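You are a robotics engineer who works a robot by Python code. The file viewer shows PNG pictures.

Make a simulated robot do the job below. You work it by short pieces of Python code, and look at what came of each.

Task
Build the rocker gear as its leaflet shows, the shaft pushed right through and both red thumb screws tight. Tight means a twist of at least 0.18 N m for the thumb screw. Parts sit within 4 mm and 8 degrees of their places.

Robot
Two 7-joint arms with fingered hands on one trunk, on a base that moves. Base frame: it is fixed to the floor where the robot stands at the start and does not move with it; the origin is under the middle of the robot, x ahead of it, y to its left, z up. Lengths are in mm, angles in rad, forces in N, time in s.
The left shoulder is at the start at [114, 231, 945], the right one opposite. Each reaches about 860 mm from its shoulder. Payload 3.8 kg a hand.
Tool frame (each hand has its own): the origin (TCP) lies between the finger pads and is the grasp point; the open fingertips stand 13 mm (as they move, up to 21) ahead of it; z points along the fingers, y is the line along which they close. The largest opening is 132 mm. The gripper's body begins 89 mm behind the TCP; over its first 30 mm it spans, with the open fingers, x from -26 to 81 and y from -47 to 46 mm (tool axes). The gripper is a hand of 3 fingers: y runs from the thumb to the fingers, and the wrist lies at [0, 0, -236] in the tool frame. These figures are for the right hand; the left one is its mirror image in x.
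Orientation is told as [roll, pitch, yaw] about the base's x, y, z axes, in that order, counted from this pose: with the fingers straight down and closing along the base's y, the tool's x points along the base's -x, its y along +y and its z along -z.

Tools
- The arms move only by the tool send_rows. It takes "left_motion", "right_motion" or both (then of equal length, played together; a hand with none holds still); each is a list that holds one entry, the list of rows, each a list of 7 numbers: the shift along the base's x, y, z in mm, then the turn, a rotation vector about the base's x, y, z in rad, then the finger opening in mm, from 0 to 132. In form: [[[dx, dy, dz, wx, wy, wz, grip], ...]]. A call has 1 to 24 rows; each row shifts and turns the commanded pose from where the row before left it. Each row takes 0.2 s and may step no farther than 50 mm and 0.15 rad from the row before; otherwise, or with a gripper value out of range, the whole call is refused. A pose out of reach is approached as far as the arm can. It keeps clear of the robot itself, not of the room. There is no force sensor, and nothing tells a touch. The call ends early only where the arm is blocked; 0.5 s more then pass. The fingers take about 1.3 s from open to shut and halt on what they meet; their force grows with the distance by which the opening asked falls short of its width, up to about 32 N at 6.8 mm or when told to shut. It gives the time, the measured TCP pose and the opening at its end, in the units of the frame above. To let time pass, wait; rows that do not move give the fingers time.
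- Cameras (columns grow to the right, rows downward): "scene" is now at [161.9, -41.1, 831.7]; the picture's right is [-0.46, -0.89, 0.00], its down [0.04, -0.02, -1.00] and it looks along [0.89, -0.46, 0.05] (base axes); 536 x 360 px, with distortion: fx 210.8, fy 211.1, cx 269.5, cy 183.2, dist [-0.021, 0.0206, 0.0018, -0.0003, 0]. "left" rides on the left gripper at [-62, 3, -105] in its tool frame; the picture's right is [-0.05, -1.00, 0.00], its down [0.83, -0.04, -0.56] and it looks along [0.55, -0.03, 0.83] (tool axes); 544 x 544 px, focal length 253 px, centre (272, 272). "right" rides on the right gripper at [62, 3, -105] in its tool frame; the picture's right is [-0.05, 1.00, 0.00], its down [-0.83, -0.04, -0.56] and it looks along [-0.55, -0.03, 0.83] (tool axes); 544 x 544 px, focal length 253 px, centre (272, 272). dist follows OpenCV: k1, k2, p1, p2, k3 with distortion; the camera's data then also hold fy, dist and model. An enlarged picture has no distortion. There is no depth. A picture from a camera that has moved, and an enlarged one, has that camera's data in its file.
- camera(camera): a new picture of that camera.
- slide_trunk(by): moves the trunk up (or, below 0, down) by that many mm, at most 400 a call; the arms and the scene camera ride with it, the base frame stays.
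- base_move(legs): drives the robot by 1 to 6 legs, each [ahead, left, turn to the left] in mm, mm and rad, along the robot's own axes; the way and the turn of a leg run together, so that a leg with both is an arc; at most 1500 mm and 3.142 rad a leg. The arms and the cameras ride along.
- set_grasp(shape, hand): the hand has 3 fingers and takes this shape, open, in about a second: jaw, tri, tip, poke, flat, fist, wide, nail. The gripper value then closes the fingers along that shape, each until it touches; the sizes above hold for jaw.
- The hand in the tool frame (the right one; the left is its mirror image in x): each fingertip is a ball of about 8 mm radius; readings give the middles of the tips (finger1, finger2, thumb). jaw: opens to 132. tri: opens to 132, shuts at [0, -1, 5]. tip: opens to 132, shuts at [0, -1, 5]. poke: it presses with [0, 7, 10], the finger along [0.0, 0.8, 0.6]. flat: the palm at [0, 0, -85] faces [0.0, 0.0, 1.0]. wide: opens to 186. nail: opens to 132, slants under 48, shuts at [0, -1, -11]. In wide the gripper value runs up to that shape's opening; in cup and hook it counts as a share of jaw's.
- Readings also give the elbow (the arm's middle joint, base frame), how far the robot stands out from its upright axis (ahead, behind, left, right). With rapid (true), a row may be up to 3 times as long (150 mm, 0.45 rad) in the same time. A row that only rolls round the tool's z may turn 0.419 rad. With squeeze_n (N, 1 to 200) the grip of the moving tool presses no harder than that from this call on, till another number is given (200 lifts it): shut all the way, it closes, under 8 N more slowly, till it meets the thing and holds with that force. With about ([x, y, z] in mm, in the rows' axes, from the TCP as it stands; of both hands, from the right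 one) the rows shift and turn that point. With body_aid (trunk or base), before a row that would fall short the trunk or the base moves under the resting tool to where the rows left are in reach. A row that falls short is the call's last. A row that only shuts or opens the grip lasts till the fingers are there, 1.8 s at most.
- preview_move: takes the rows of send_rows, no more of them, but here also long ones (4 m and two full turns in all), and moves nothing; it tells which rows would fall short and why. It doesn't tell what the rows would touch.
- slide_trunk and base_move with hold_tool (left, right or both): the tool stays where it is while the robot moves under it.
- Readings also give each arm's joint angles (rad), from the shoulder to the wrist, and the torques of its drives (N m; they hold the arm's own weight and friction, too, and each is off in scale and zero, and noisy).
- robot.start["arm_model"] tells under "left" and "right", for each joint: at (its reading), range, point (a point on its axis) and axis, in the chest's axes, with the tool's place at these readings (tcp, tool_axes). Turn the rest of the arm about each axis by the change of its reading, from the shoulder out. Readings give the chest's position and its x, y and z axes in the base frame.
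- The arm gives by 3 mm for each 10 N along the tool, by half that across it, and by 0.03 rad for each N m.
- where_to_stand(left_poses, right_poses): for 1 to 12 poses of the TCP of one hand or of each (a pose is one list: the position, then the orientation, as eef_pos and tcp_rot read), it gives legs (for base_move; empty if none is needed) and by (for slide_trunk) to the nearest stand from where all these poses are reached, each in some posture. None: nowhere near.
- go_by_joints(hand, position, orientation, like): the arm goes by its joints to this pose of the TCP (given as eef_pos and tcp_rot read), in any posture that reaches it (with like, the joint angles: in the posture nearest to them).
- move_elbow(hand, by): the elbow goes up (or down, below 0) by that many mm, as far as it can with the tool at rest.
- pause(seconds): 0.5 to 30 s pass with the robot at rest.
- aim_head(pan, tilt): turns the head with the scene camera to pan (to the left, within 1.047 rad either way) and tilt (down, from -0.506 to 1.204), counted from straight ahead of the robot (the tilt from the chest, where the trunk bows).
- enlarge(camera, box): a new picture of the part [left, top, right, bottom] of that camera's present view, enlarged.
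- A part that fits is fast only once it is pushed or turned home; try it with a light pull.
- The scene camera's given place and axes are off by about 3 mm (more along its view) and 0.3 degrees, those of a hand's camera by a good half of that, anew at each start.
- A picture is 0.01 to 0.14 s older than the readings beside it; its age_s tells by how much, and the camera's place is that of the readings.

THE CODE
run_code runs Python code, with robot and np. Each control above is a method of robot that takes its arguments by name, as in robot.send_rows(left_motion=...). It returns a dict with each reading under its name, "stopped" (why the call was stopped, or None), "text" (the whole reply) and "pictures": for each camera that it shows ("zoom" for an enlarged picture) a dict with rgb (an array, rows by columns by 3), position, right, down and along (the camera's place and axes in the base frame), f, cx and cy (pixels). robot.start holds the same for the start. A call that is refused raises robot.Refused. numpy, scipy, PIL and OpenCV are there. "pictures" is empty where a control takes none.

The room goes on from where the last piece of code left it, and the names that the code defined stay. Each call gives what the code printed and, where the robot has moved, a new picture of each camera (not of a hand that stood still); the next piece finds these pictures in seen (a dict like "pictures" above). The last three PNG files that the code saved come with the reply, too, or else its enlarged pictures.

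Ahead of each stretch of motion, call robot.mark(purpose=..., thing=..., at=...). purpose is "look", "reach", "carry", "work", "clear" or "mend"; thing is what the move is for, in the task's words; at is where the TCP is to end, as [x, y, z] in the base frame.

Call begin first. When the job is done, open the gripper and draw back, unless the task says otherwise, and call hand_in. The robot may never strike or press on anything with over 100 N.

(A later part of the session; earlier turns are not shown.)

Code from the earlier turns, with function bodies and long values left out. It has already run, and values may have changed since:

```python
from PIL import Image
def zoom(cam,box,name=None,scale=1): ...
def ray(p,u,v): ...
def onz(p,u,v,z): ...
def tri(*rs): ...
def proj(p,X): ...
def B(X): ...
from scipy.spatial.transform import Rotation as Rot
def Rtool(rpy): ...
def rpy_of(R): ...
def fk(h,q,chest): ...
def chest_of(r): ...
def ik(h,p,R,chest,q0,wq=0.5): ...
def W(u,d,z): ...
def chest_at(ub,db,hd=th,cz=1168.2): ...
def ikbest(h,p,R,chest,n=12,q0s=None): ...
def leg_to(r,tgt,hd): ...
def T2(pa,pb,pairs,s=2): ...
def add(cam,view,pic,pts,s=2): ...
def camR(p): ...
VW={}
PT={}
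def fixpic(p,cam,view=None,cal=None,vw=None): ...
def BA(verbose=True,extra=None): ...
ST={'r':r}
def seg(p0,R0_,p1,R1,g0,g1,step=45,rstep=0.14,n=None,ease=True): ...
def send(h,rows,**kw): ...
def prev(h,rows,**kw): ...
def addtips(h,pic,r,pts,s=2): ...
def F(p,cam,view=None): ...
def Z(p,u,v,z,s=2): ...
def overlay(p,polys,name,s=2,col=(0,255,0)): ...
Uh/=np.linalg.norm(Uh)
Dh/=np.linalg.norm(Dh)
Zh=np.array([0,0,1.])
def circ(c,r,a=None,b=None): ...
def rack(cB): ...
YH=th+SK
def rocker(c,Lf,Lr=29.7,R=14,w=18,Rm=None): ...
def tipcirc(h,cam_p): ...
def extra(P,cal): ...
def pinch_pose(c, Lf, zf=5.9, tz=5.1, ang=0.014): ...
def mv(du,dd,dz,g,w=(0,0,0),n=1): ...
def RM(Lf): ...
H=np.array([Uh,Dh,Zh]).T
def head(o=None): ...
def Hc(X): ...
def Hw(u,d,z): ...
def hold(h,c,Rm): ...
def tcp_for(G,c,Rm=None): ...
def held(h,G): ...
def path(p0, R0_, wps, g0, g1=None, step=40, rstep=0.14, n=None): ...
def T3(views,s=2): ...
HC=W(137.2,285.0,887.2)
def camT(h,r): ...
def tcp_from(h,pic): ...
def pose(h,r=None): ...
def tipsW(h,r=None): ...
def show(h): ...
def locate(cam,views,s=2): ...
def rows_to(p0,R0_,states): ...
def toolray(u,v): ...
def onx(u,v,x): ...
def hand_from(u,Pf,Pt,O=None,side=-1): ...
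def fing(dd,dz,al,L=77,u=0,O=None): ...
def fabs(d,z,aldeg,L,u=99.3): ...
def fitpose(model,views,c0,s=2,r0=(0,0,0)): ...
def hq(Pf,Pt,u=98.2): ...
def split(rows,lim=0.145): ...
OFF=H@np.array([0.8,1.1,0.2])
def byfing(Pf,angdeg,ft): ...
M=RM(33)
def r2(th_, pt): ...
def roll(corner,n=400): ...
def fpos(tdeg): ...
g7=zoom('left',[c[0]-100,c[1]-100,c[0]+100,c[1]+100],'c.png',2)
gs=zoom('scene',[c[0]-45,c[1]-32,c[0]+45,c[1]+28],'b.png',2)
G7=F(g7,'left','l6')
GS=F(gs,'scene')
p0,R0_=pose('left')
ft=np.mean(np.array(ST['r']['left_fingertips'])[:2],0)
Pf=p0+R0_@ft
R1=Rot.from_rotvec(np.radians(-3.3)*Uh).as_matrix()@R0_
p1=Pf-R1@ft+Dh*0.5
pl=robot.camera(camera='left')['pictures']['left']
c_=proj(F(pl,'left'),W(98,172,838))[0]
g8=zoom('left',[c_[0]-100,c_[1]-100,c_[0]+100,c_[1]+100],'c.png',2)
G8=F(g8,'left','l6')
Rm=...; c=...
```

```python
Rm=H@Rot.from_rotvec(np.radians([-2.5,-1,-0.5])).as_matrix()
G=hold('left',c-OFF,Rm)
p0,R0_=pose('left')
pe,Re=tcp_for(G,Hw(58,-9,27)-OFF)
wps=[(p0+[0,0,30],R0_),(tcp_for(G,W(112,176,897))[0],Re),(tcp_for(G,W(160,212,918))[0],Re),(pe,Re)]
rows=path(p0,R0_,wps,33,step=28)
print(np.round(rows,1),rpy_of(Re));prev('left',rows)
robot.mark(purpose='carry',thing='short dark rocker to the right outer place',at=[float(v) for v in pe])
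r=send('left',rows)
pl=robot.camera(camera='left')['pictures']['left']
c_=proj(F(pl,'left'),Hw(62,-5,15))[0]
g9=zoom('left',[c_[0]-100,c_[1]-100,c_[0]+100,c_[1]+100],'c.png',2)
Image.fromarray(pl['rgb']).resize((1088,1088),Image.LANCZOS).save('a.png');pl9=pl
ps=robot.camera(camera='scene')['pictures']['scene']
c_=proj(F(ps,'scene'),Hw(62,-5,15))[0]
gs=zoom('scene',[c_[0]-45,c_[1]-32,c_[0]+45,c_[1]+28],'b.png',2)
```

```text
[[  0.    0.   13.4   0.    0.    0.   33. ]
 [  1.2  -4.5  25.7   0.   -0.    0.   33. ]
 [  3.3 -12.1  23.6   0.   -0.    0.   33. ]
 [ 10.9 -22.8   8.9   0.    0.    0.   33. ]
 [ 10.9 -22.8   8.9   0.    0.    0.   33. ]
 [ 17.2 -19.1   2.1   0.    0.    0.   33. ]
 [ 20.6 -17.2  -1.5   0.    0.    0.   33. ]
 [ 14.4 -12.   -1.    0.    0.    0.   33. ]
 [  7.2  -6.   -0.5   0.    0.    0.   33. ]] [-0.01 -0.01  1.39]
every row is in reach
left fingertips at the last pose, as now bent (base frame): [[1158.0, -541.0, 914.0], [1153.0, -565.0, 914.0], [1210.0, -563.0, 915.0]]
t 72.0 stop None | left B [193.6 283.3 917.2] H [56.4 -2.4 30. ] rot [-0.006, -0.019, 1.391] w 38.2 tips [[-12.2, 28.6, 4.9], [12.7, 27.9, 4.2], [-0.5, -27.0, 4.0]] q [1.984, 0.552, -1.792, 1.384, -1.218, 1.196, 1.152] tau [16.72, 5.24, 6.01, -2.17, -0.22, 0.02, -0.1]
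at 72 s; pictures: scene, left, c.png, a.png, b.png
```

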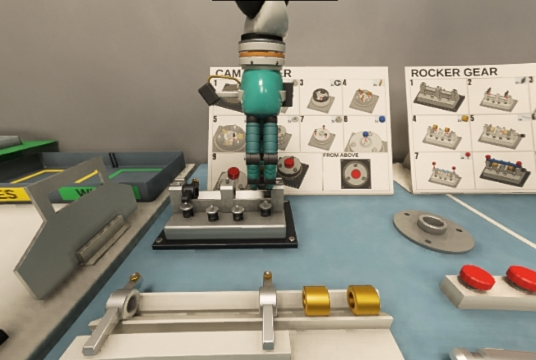

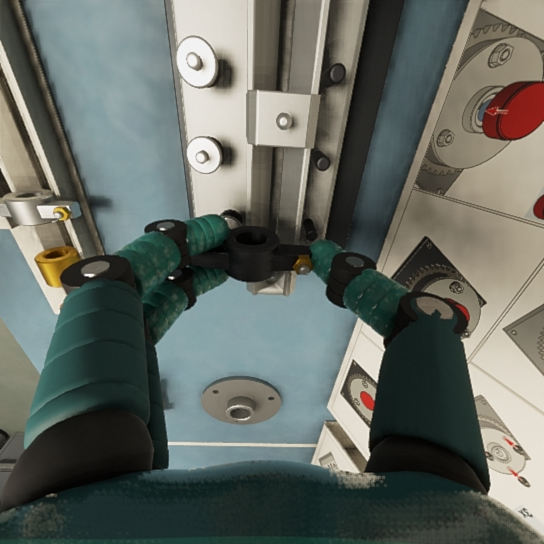

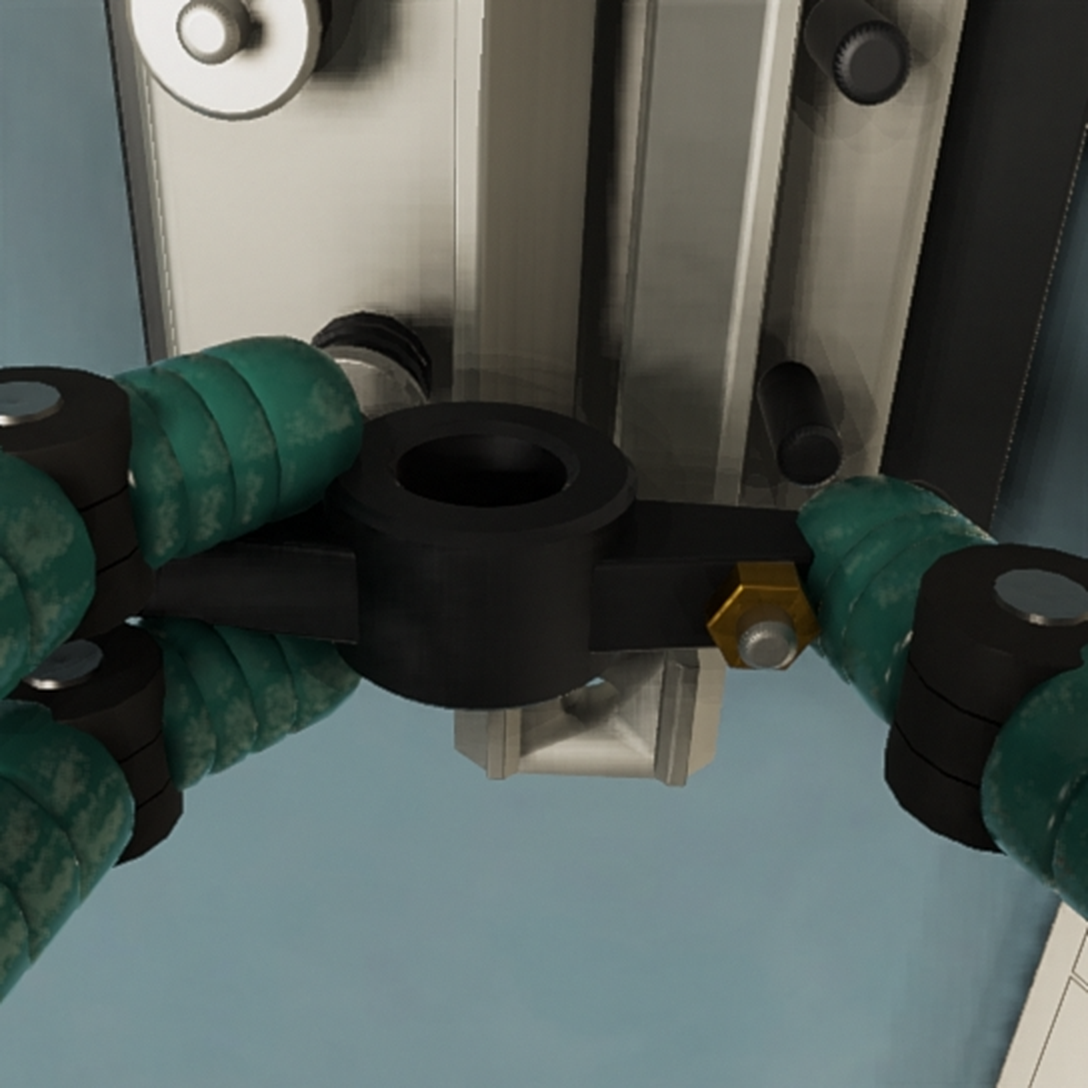

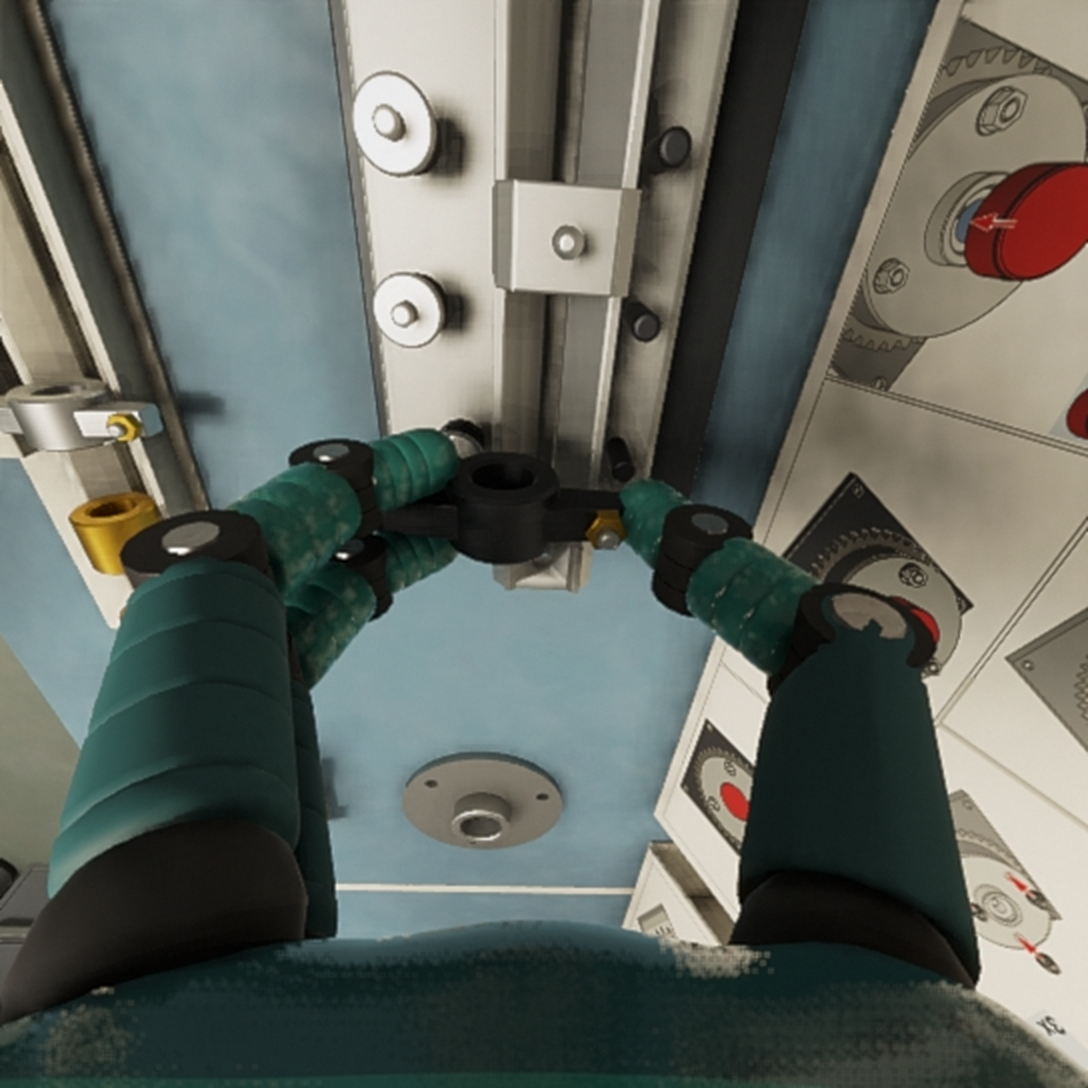

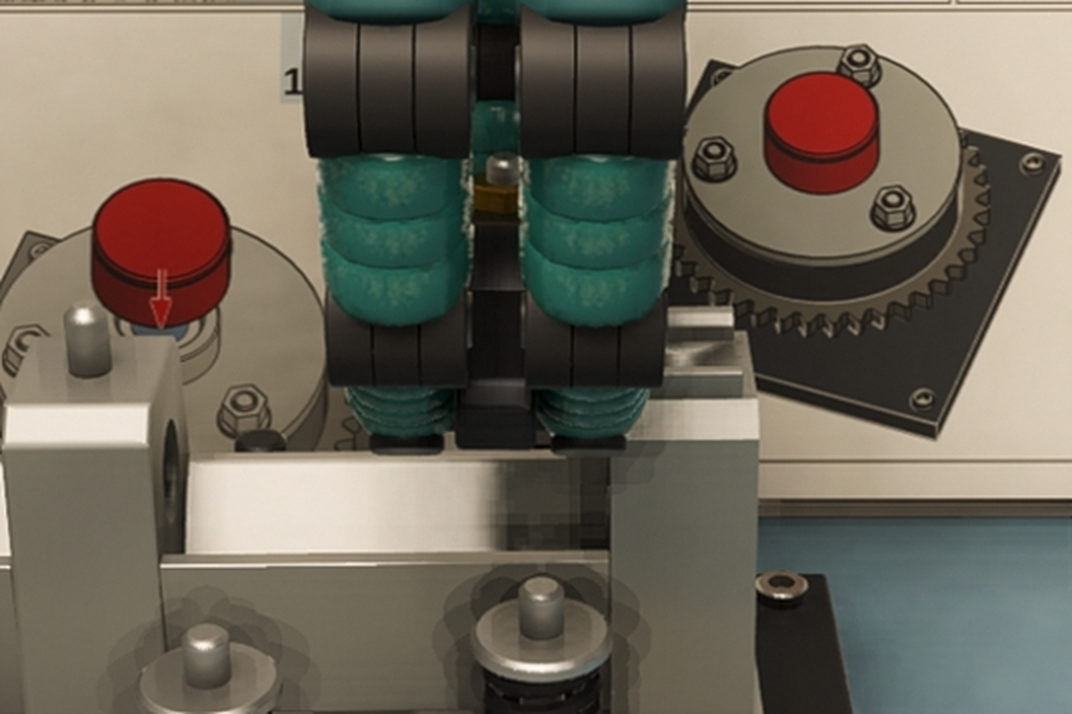

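```python
x=locate('left',[(pl9,{'V2':(385,121),'V3':(401,313),'pin':(568,243),'P3':(645,326)}),(g9,{'V3':(204,29),'P3':(872,62),'P4':(809,456)})])
VW['l7']=x
G9=F(g9,'left','l7')
c,Rm=fitpose(M,[(G9,{'nut':(767,647),'rL':(356,555),'rR':(358,643),'bL':(592,567),'bR':(591,652),'fL':(482,468)})],Hw(58,-9,27))
print(Hc(c))
O7=H@(H.T@x[:3])
overlay(G9,rocker(c,33,Rm=Rm.T)+[P+O7 for P in tipcirc('left',G9)]+head(HC),'a.png')
for t in tipsW('left'): print(Hc(t+O7).round(1),(Rm.T@(t+O7-c)).round(1))
GS=F(gs,'scene')
for k in('V3','V4','pin'): print(k,proj(GS,PT[k])*2)
print(proj(GS,c+Rm@np.array([0,25,14.3]))*2,proj(GS,c+Rm@np.array([0,-33,1.5]))*2)
```

```text
cam corr H [ 1.02 -0.28  1.84] [-1.8 -0.2  0.9] res [ 0.1 -0.1 -0.1  0.6 -0.5 -0.2  0.4  0.1  0.   0.2  0.   0.  -0.  -0.1]
fit [195.56 274.61 915.43] rot(u,d,z) deg [ 0.2 -2.8  0.1] rms 0.14
[ 58.23 -11.06  28.23]
[ 45.3 -31.3  27. ] [-13.  -20.2  -0.5]
[ 70.2 -30.4  27.2] [ 11.8 -19.4  -1.5]
[56.6 24.4 28. ] [-1.5 35.4 -0.3]
V3 [[207.37 637.72]]
V4 [[541.28 589.63]]
pin [[ 85.83 313.23]]
[[504.57 154.59]] [[503.93 425.21]]
at 72 s; pictures: a.png
```

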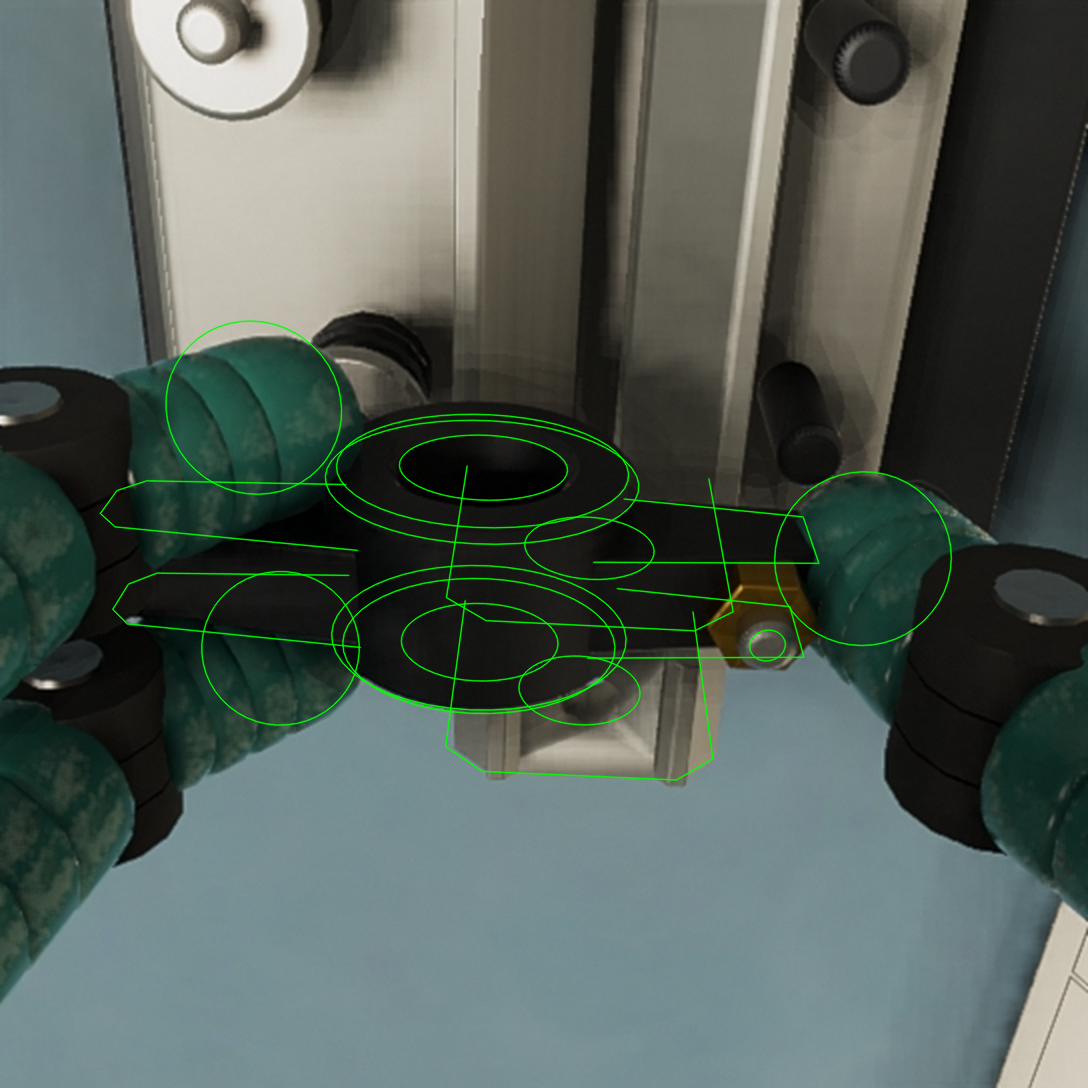

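```python
Rm=H@Rot.from_rotvec(np.radians([0.2,-0.7,-0.6])).as_matrix()
G=hold('left',Hw(57.8,-11,27.8),Rm)
p0,R0_=pose('left')
wp=[(58.5,-9.5,23),(59.5,-7.5,15),(60.5,-6,9),(62.0,-5,6.5),(62.6,-3,3.5),(62.8,-1.2,1.5)]
st=[tcp_for(G,Hw(*w))+(33,) for w in wp]
rows=rows_to(p0,R0_,st)
robot.mark(purpose='carry',thing='short dark rocker to the right outer place',at=[float(v) for v in st[-1][0]])
r=send('left',rows)
print(Hc(held('left',G)[0]).round(1))
pl=robot.camera(camera='left')['pictures']['left']
c_=proj(F(pl,'left'),Hw(62,0,0))[0]
g10=zoom('left',[c_[0]-100,c_[1]-110,c_[0]+100,c_[1]+90],'c.png',2)
ps=robot.camera(camera='scene')['pictures']['scene']
c_=proj(F(ps,'scene'),Hw(62,-5,5))[0]
gs=zoom('scene',[c_[0]-45,c_[1]-32,c_[0]+45,c_[1]+28],'b.png',2)
```

```text
t 73.5 stop None | left B [199.3 292.7 893. ] H [62.2  7.   5.8] rot [-0.005, -0.028, 1.399] w 37.9 tips [[-12.2, 28.6, 4.9], [12.7, 27.9, 4.2], [-0.5, -27.0, 4.0]] q [1.941, 0.496, -1.805, 1.302, -1.234, 1.183, 1.131] tau [15.85, 4.58, 6.11, -3.22, -0.41, -0.36, -0.14]
[63.7 -1.6  3.6]
at 74 s; pictures: scene, left, c.png, b.png
```

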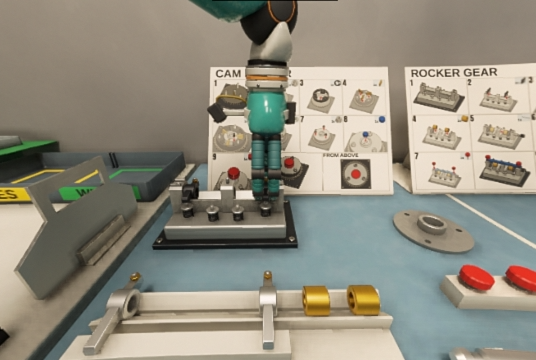

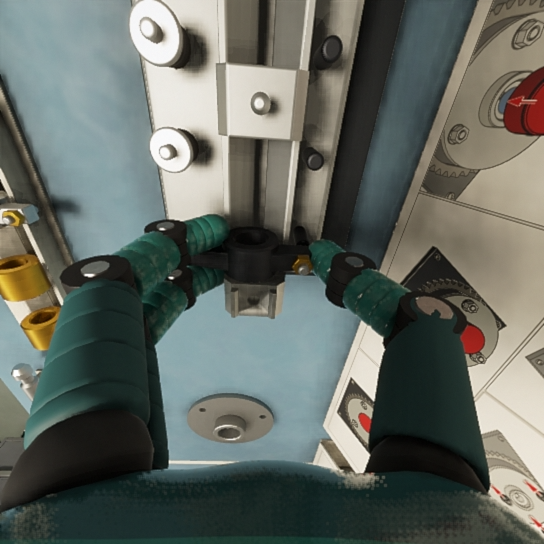

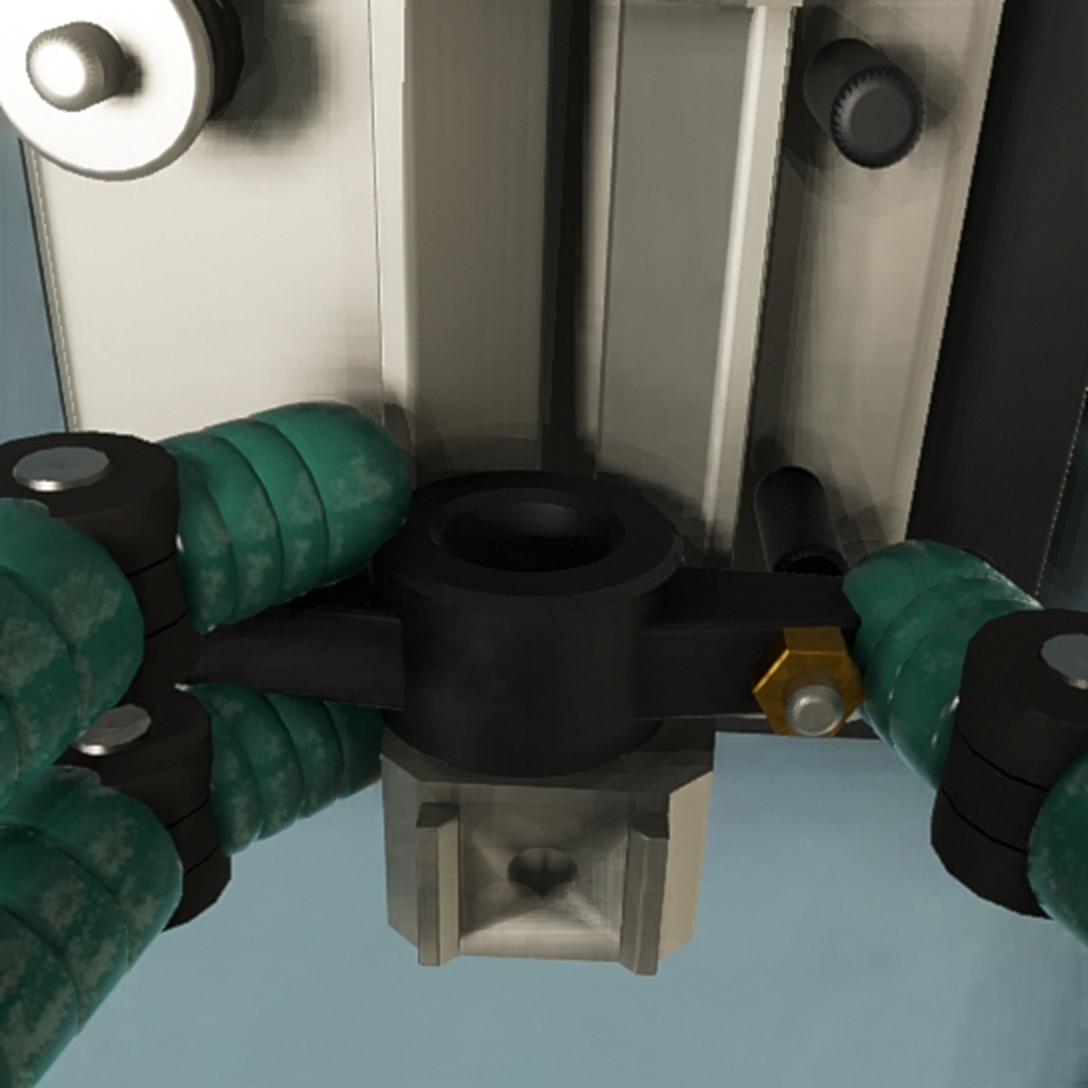

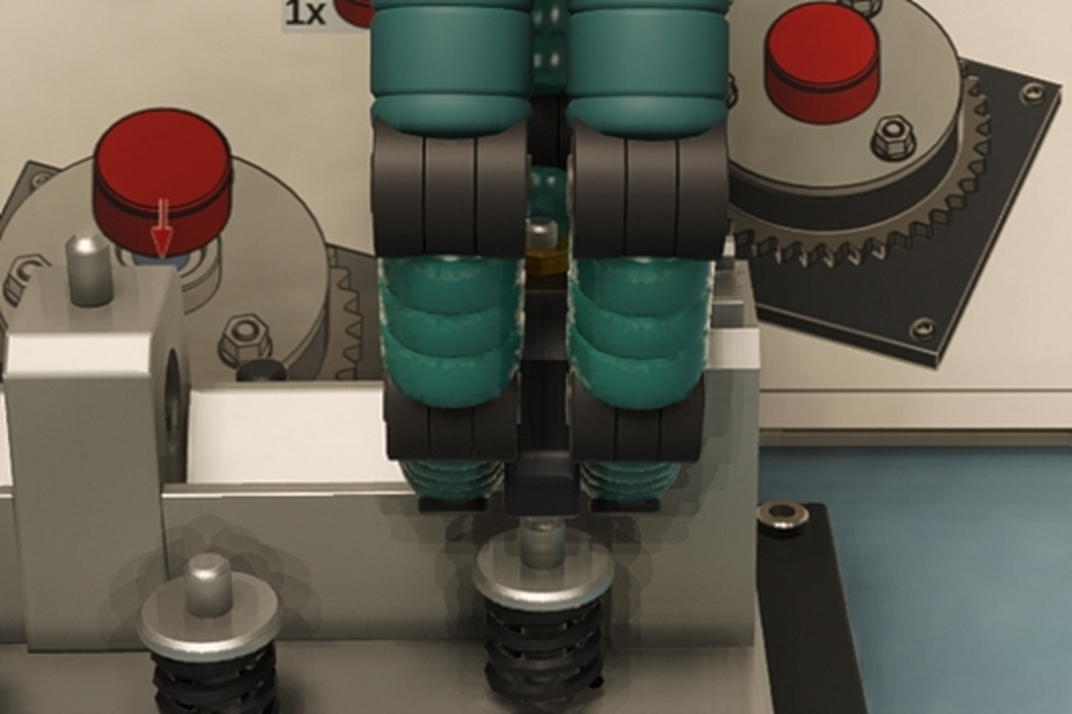

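```python
x=locate('left',[(pl,{'V2':(149*2+.5,28*2+.5),'V3':(167*2+.5,152*2+.5),'pin':(260*2+1,104*2)}),(g10,{'V3':(62,70),'P3':(876,117)})])
VW['l8']=x
G10=F(g10,'left','l8')
c,Rm=fitpose(M,[(G10,{'nut':(814,713),'rL':(401,622),'rR':(403,710),'bL':(638,634),'bR':(637,720),'fL':(528,535)})],Hw(62,-1,2))
print(Hc(c))
O8=x[:3]
for t in tipsW('left'): print(Hc(t+O8).round(1),(Rm.T@(t+O8-c)).round(1))
GS=F(gs,'scene')
for k in('V3','V4','pin'): print(k,proj(GS,PT[k])*2)
print(proj(GS,c+Rm@np.array([0,25,14.3]))*2,proj(GS,c+Rm@np.array([0,-33,1.5]))*2)
```

```text
cam corr H [-0.02 -0.67  1.18] [-1.7 -0.5  2.2] res [ 0.   0.1 -0.9  0.2 -0.2 -0.2  0.3 -0.1  0.5  0.1]
fit [200.26 283.47 891.12] rot(u,d,z) deg [ 0.1 -2.9  0.7] rms 0.13
[63.03 -2.25  3.92]
[ 50.2 -22.5   2.3] [-13.1 -20.   -0.9]
[ 75.1 -21.4   2.3] [ 11.8 -19.3  -2.2]
[61.1 33.3  3.1] [-1.5 35.6 -0.8]
V3 [[209.4  566.61]]
V4 [[542.69 518.68]]
pin [[ 87.98 242.7 ]]
[[540.59 217.99]] [[549.83 491.34]]
at 74 s; pictures: none, as the robot has not moved
```

```python
def hs(u,Fp,Tp,O,g=None):
    # hand at yaw +90 from finger / thumb ball centres (head axes about O), free fingers
    Fp=np.array(Fp,float);Tp=np.array(Tp,float);L=np.linalg.norm(Tp-Fp)
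    ang=np.arctan2(Tp[1]-Fp[1],Tp[0]-Fp[0])-np.arctan2(1.0,L)
    R=Rot.from_rotvec(ang*Uh).as_matrix()@Rtool([0,0,YH+np.pi/2])
    mid=O+Uh*u+Dh*(Fp[0]+Tp[0])/2+Zh*(Fp[1]+Tp[1])/2
    return mid-R@np.array([0,-0.7,4.4]),R,(L-17 if g is None else g)
def pol(Fp,L,a): return (Fp[0]+L*np.cos(np.radians(a)),Fp[1]+L*np.sin(np.radians(a)))
O=HC-O8;Fp=(-22.3,2.3);u=62.7
seq=[(Fp,pol(Fp,63,1.5)),(Fp,pol(Fp,63,9)),(Fp,pol(Fp,63,17)),(Fp,pol(Fp,63,24.5)),(Fp,pol(Fp,54,31)),(Fp,pol(Fp,44,35.5)),(Fp,pol(Fp,37.2,33)),(Fp,pol(Fp,37.2,25.5)),(Fp,pol(Fp,37.2,25))]
T=seq[-1][1]
seq+=[((-27,2.3),T),((-32,2.5),T),((-37,2.8),T),((-42,3),T),((-42,3),T)]
st=[hs(u,a,b,O) for a,b in seq]
p0,R0_=pose('left');rows=rows_to(p0,R0_,st);print(np.round(rows,2));print(np.round([b for a,b in seq],1));prev('left',rows)
```

```text
[[ 2.   -0.94  0.52 -0.03 -0.   -0.02 46.  ]
 [-0.93  0.18  3.97 -0.02 -0.13  0.   46.  ]
 [-1.54  0.29  4.06 -0.03 -0.14 -0.   46.  ]
 [-1.94  0.37  3.57 -0.02 -0.13 -0.   46.  ]
 [-5.82  1.1   0.55 -0.02 -0.11  0.   37.  ]
 [-5.39  1.02 -1.35 -0.01 -0.07  0.   27.  ]
 [-2.12  0.4  -2.5   0.01  0.05 -0.   20.2 ]
 [ 1.63 -0.31 -1.77  0.02  0.13 -0.   20.2 ]
 [ 0.1  -0.02 -0.13  0.    0.01 -0.   20.2 ]
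 [-2.14  0.4   0.1   0.01  0.04 -0.   24.51]
 [-2.29  0.43  0.19  0.01  0.04  0.   29.11]
 [-2.31  0.44  0.22  0.01  0.04  0.   33.75]
 [-2.34  0.44  0.15  0.01  0.03 -0.   38.49]
 [ 0.    0.    0.    0.    0.    0.   38.49]]
[[40.7  3.9]
 [39.9 12.2]
 [37.9 20.7]
 [35.  28.4]
 [24.  30.1]
 [13.5 27.9]
 [ 8.9 22.6]
 [11.3 18.3]
 [11.4 18. ]
 [11.4 18. ]
 [11.4 18. ]
 [11.4 18. ]
 [11.4 18. ]
 [11.4 18. ]]
every row is in reach
left fingertips at the last pose, as now bent (base frame): [[1146.0, -545.0, 889.0], [1141.0, -568.0, 889.0], [1195.0, -566.0, 904.0]]
at 74 s; pictures: scene
```

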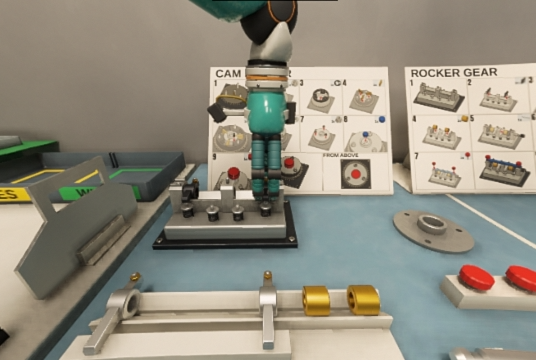

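```python
rows[0][2]+=1.0
robot.mark(purpose='clear',thing='short dark rocker at the right outer place',at=[float(v) for v in st[-1][0]])
r=send('left',rows[:9]);rest=rows[9:]
print([Hc(t+O8).round(1) for t in tipsW('left')])
pl=robot.camera(camera='left')['pictures']['left']
c_=proj(F(pl,'left'),Hw(62,0,0))[0]
g10=zoom('left',[c_[0]-100,c_[1]-110,c_[0]+100,c_[1]+90],'c.png',2)
```

```text
t 75.8 stop None | left B [199.9 279.9 900.2] H [62.7 -5.9 13. ] rot [-0.409, 0.003, 1.39] w 25.3 tips [[-12.4, 19.1, 4.3], [12.4, 20.7, 5.0], [0.2, -15.8, 2.5]] q [2.14, 0.543, -2.019, 1.773, -1.744, 0.894, 1.782] tau [14.4, 4.3, 5.42, -2.78, -0.58, 0.19, -0.1]
[array([ 50.4, -22.4,   2.6]), array([ 75.2, -23.5,   1.4]), array([62.7,  9. , 18.2])]
at 76 s; pictures: scene, left, c.png
```

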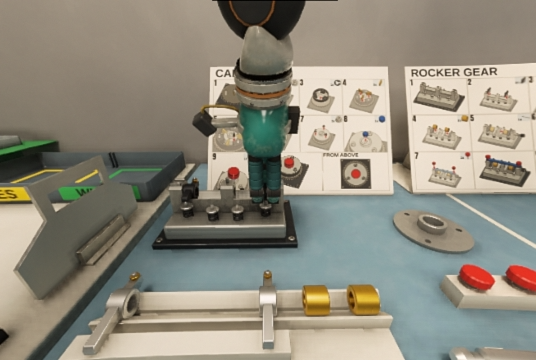

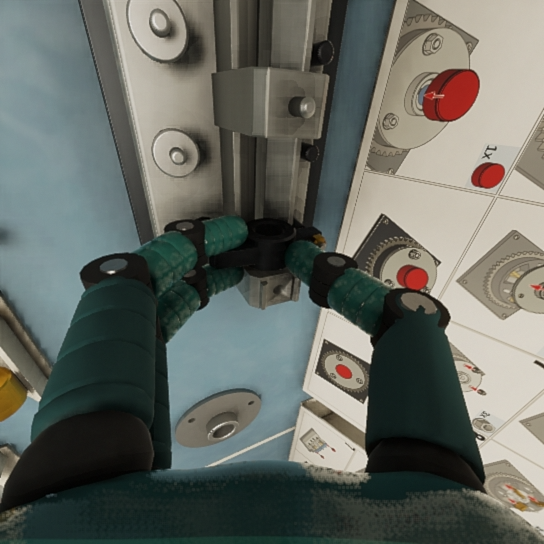

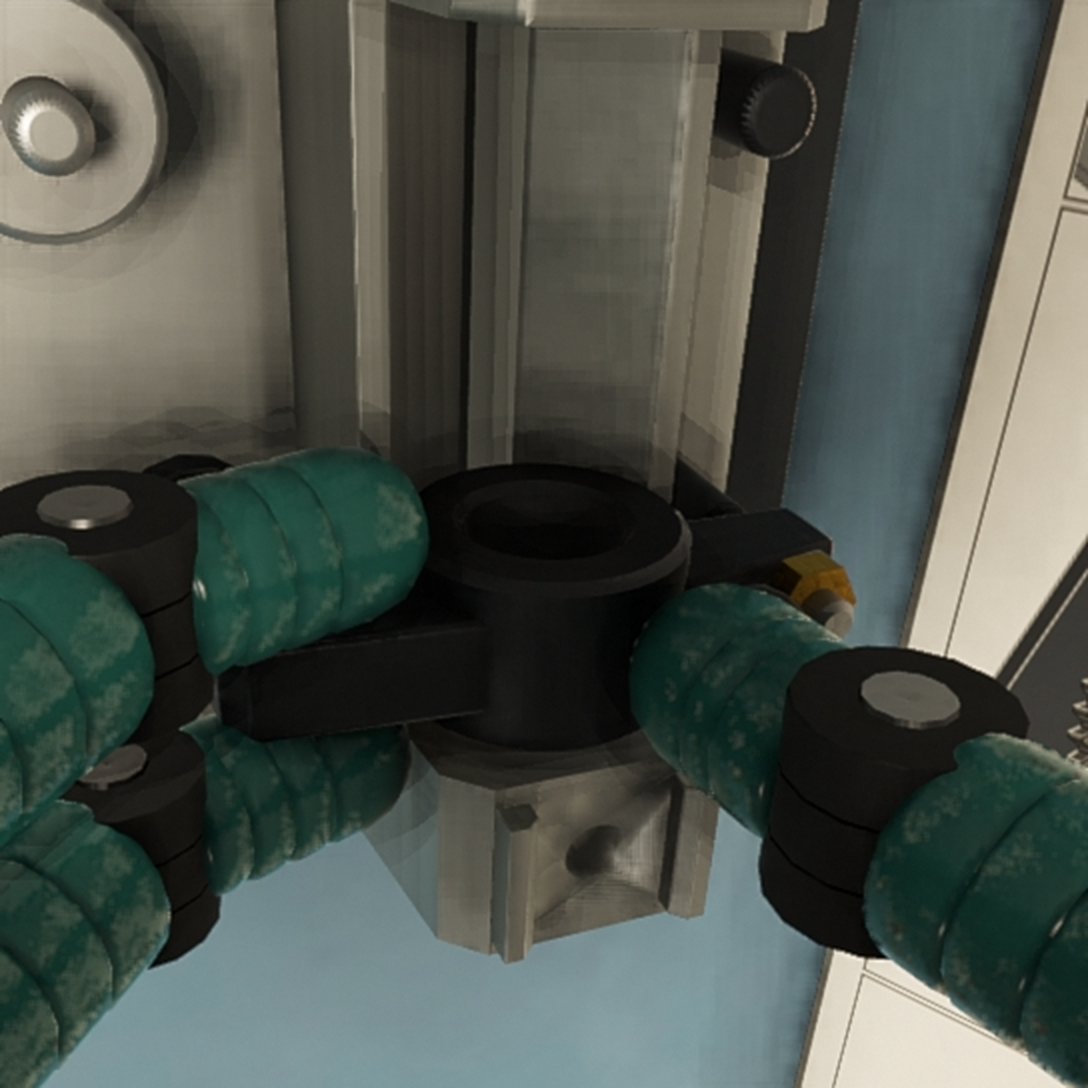

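```python
r=send('left',rest)
print([Hc(t+O8).round(1) for t in tipsW('left')])
pl=robot.camera(camera='left')['pictures']['left']
c_=proj(F(pl,'left'),Hw(62,-10,0))[0]
g10=zoom('left',[c_[0]-100,c_[1]-110,c_[0]+100,c_[1]+90],'c.png',2)
```

```text
t 77.3 stop None | left B [200.  268.8 900.5] H [ 62.6 -16.9  13.3] rot [-0.252, 0.0, 1.391] w 42.0 tips [[-12.2, 28.1, 5.2], [11.8, 28.4, 4.9], [0.5, -30.2, 4.2]] q [2.1, 0.564, -1.957, 1.689, -1.513, 0.935, 1.546] tau [14.23, 4.55, 5.91, -2.85, -0.26, 0.13, -0.18]
[array([ 50.6, -43.6,   2.4]), array([ 74.6, -43.8,   2.6]), array([62.9, 12.7, 17.9])]
at 77 s; pictures: scene, left, c.png
```

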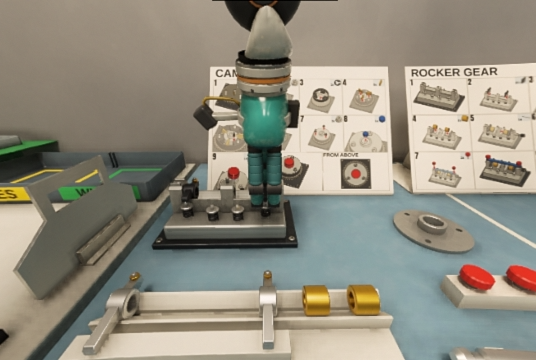

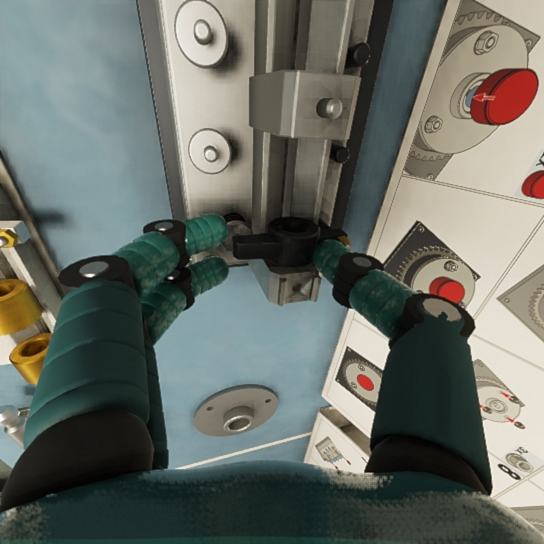

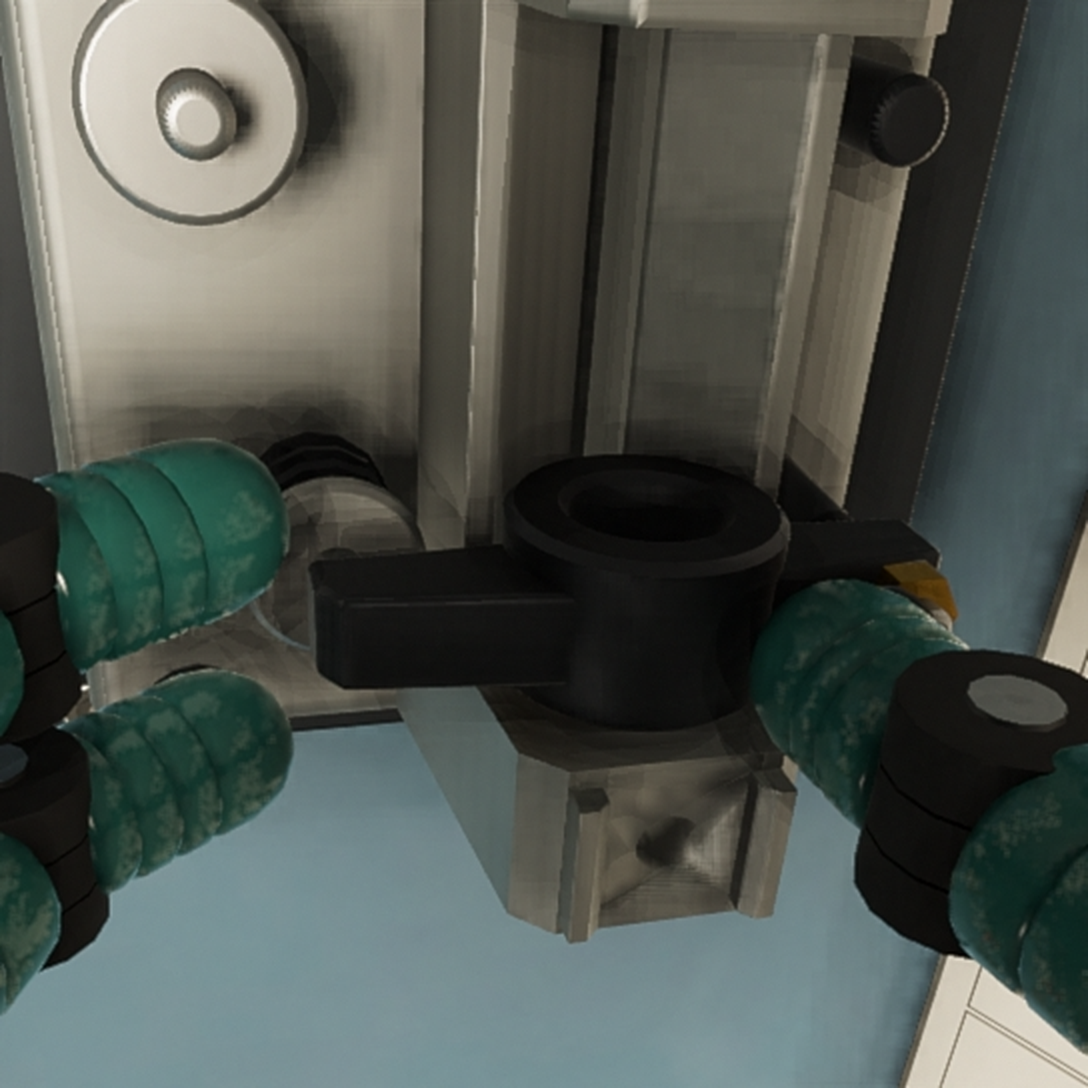

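```python
p0,R0_=pose('left')
Os=W(204.4,115.5,847.1)-OFF
pe,Re,ge=hs(0,(-24.5,4.5+27),(41.5,3+27),Os)
Rmid=Rot.from_rotvec(0.5*Rot.from_matrix(Re@R0_.T).as_rotvec()).as_matrix()@R0_
rows=path(p0,R0_,[(p0+[0,0,20],R0_),(W(202,200,920),Rmid),(W(203.5,140,900),Re),(pe,Re)],38.5,step=34)
for i,w in enumerate(rows): w[6]=38.5 if i<2 else (44 if i==2 else 49)
print(np.round(rows,2))
robot.mark(purpose='reach',thing='long silver rocker',at=[float(v) for v in pe-[0,0,27]])
r=send('left',rows)
pl=robot.camera(camera='left')['pictures']['left']
c_=proj(F(pl,'left'),W(204.4,115.5,852))[0]
s1=zoom('left',[c_[0]-90,c_[1]-90,c_[0]+90,c_[1]+90],'c.png',2)
ps=robot.camera(camera='scene')['pictures']['scene']
c_=proj(F(ps,'scene'),Hw(62,-5,0))[0]
gs=zoom('scene',[c_[0]-45,c_[1]-32,c_[0]+45,c_[1]+28],None,2)
GS=F(gs,'scene');overlay(GS,rocker(Hw(63,0,0),33),'b.png')
```

```text
[[  0.     0.    15.97   0.     0.     0.    38.5 ]
 [-27.51   4.71   3.84   0.01   0.06  -0.    38.5 ]
 [-31.48   5.39  -0.22   0.01   0.07  -0.    44.  ]
 [-30.31   5.26  -7.31   0.01   0.07  -0.    49.  ]
 [-29.85   5.22 -10.1    0.01   0.07  -0.    49.  ]
 [-17.45   3.29 -12.61   0.     0.02  -0.    49.  ]
 [ -7.69   1.53  -7.97   0.     0.     0.    49.  ]]
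t 79.2 stop None | left B [204.3 121.9 883. ] H [  65.2 -163.8   -4.2] rot [0.035, 0.003, 1.38] w 49.3 tips [[-11.9, 31.8, 4.6], [11.7, 32.0, 5.0], [-0.5, -33.4, 3.5]] q [2.101, 0.574, -1.915, 1.962, -1.342, 0.927, 1.656] tau [13.18, 4.32, 5.5, -2.07, 0.0, 0.1, -0.18]
at 79 s; pictures: scene, left, c.png, b.png
```

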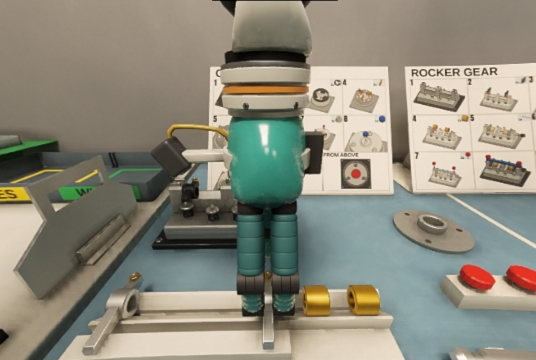

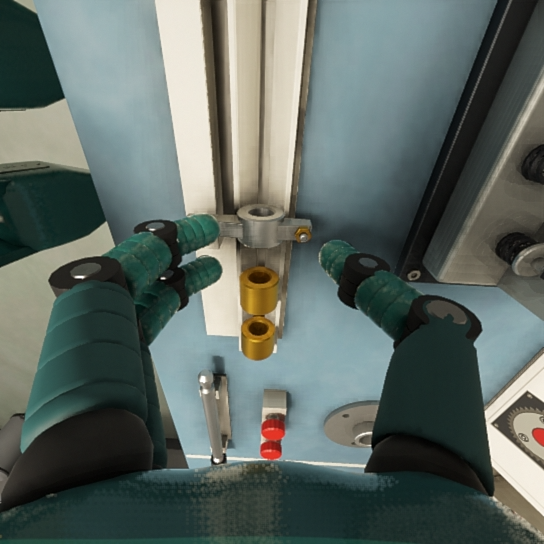

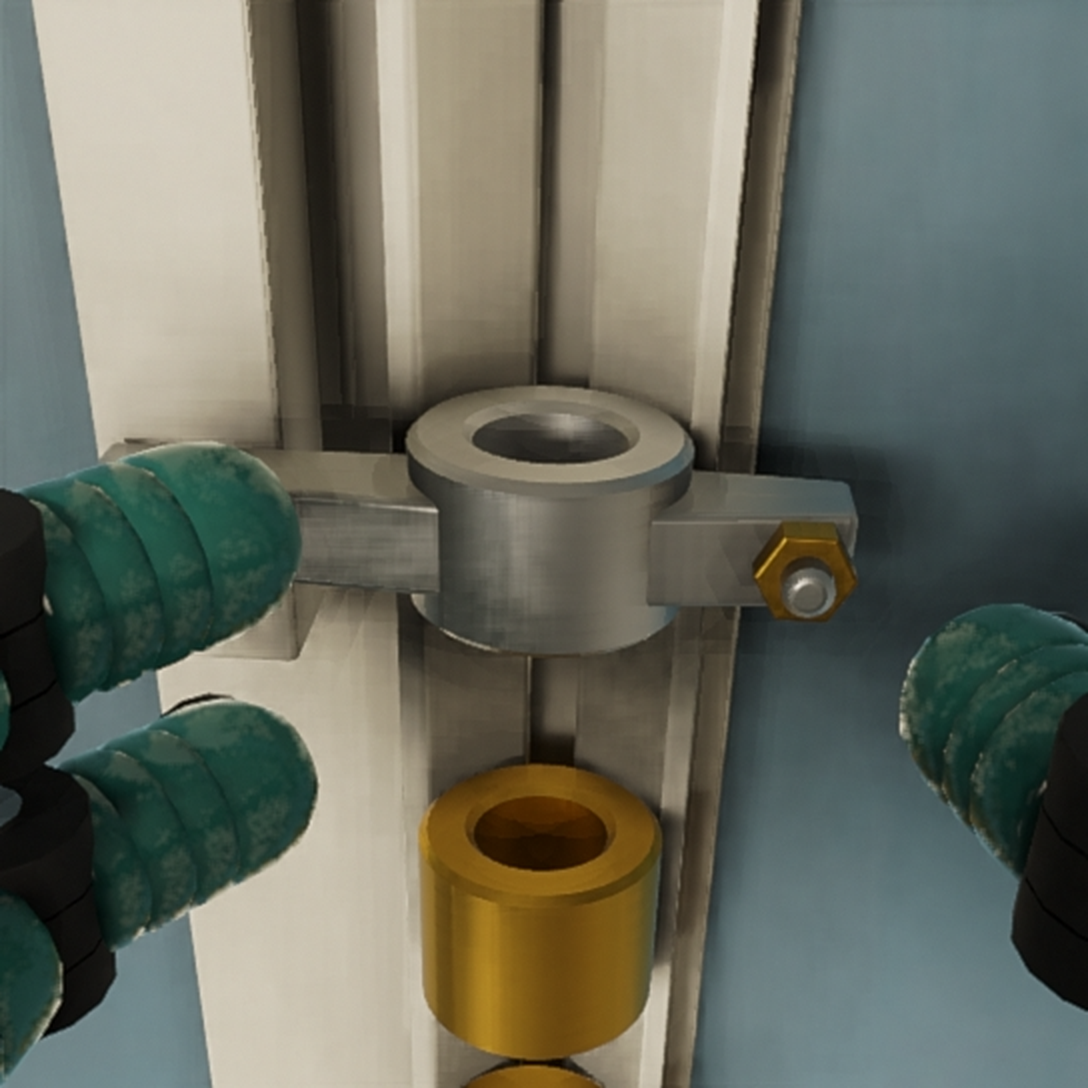

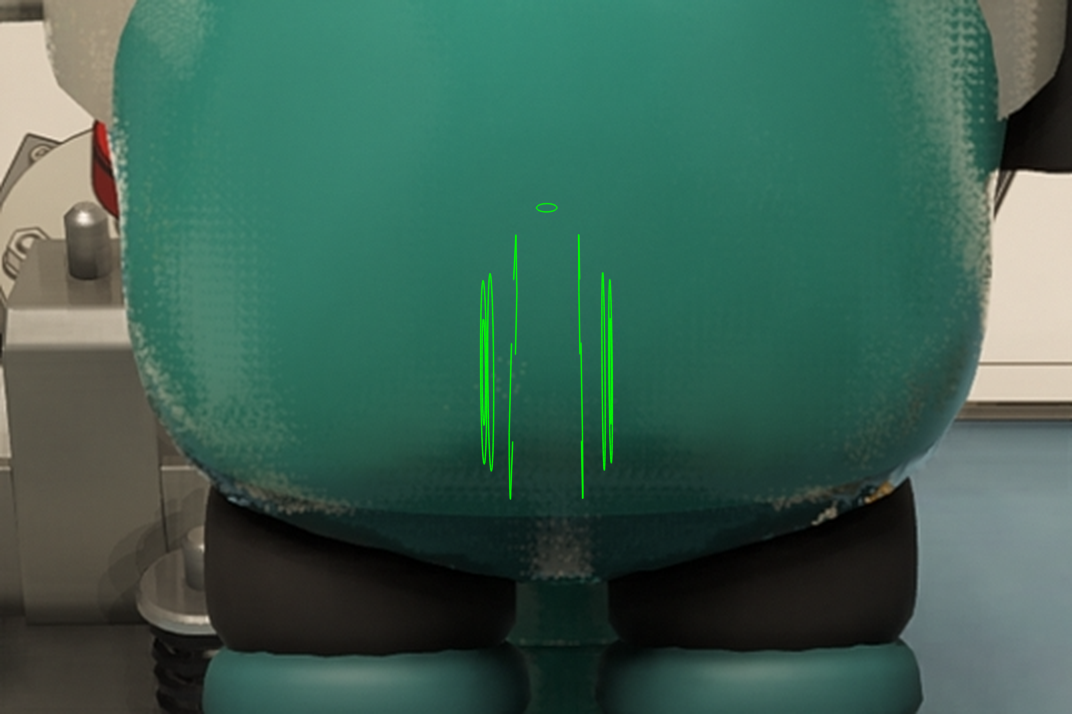

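```python
S1=F(s1,'left')
MS=RM(44)
c,Rm=fitpose(MS,[(S1,{'nut':(808,594),'rL':(438,512),'rR':(438,591),'bL':(652,524),'bR':(650,604),'fL':(550,436)})],W(204,115,847))
c_=proj(F(ps,'scene'),W(204,95,862))[0]
gs=zoom('scene',[c_[0]-51,c_[1]-34,c_[0]+51,c_[1]+34],'b.png',2)
for t in tipsW('left'): print(B(t).round(1),(H.T@(t-c)).round(1))
# same, with the hub held at its known height
o,d=ray(S1,550.5/2,436.5/2);print(B(o+d*(847.1-o[2])/d[2]))
o,d=ray(S1,808.5/2,594.5/2);print(B(o+d*(861.4-o[2])/d[2]),B(PT['nutD']))
```

```text
fit [204.2  115.45 846.23] rot(u,d,z) deg [-2.3 -1.3 -0.7] rms 0.19
[192.7  89.9 879.5] [-11.8 -25.4  33.3]
[216.3  89.9 879.2] [ 11.8 -25.7  32.9]
[203.6 155.2 878.3] [-0.2 39.7 32.1]
[195.05 115.41 847.1 ]
[203.05 140.74 861.4 ] [204.06 141.04 861.48]
at 79 s; pictures: b.png
```

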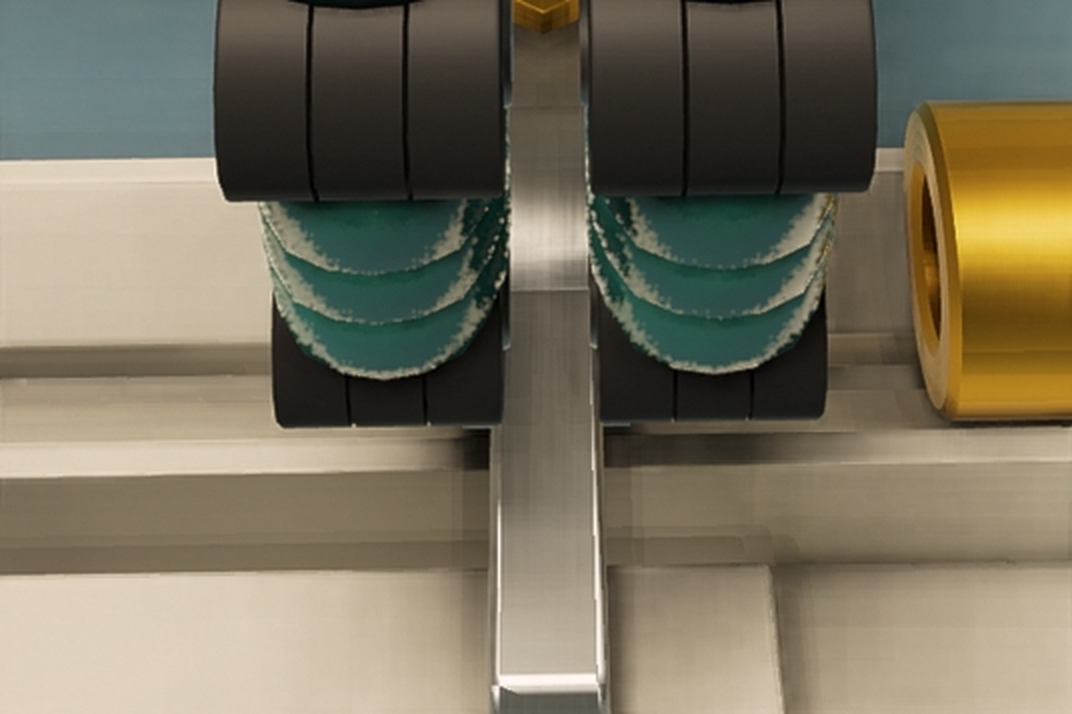

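```python
Os=W(204.2,115.45,846.7)
p0,R0_=pose('left')
st=[hs(0,(-24.5,24),(40.8,22.8),Os,49),hs(0,(-23.5,13),(41.8,11.8),Os,49),hs(0,(-22.8,6),(42.5,4.8),Os,49),hs(0,(-22.4,3.2),(42.9,2),Os,49),hs(0,(-21.3,3.0),(38.5,2),Os,43),hs(0,(-19.9,3.0),(35.9,2),Os,33)]
st+=[st[-1]]
rows=rows_to(p0,R0_,st);print(np.round(rows,2))
r=send('left',rows,squeeze_n=10)
pl=robot.camera(camera='left')['pictures']['left']
c_=proj(F(pl,'left'),W(204.4,117,850))[0]
s2=zoom('left',[c_[0]-100,c_[1]-100,c_[0]+100,c_[1]+100],'c.png',2)
```

```text
[[  1.14  -0.01  -8.5    0.    -0.     0.    49.  ]
 [  0.98  -0.19 -11.     0.     0.     0.    49.  ]
 [  0.69  -0.13  -7.     0.     0.    -0.    49.  ]
 [  0.39  -0.07  -2.8    0.     0.     0.    49.  ]
 [ -1.62   0.31  -0.1   -0.    -0.    -0.    43.  ]
 [ -0.58   0.11   0.     0.     0.     0.    33.  ]
 [  0.     0.     0.     0.     0.     0.    33.  ]]
t 81.1 stop None | left B [204.  123.9 854.2] H [  64.9 -161.8  -33. ] rot [0.037, 0.002, 1.38] w 39.4 tips [[-12.4, 28.2, 5.5], [12.8, 27.8, 5.4], [-0.4, -26.8, 3.2]] q [2.049, 0.538, -1.948, 1.929, -1.398, 0.894, 1.67] tau [13.45, 3.63, 5.72, -1.95, -0.16, -0.14, -0.18]
at 81 s; pictures: scene, left, c.png
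```

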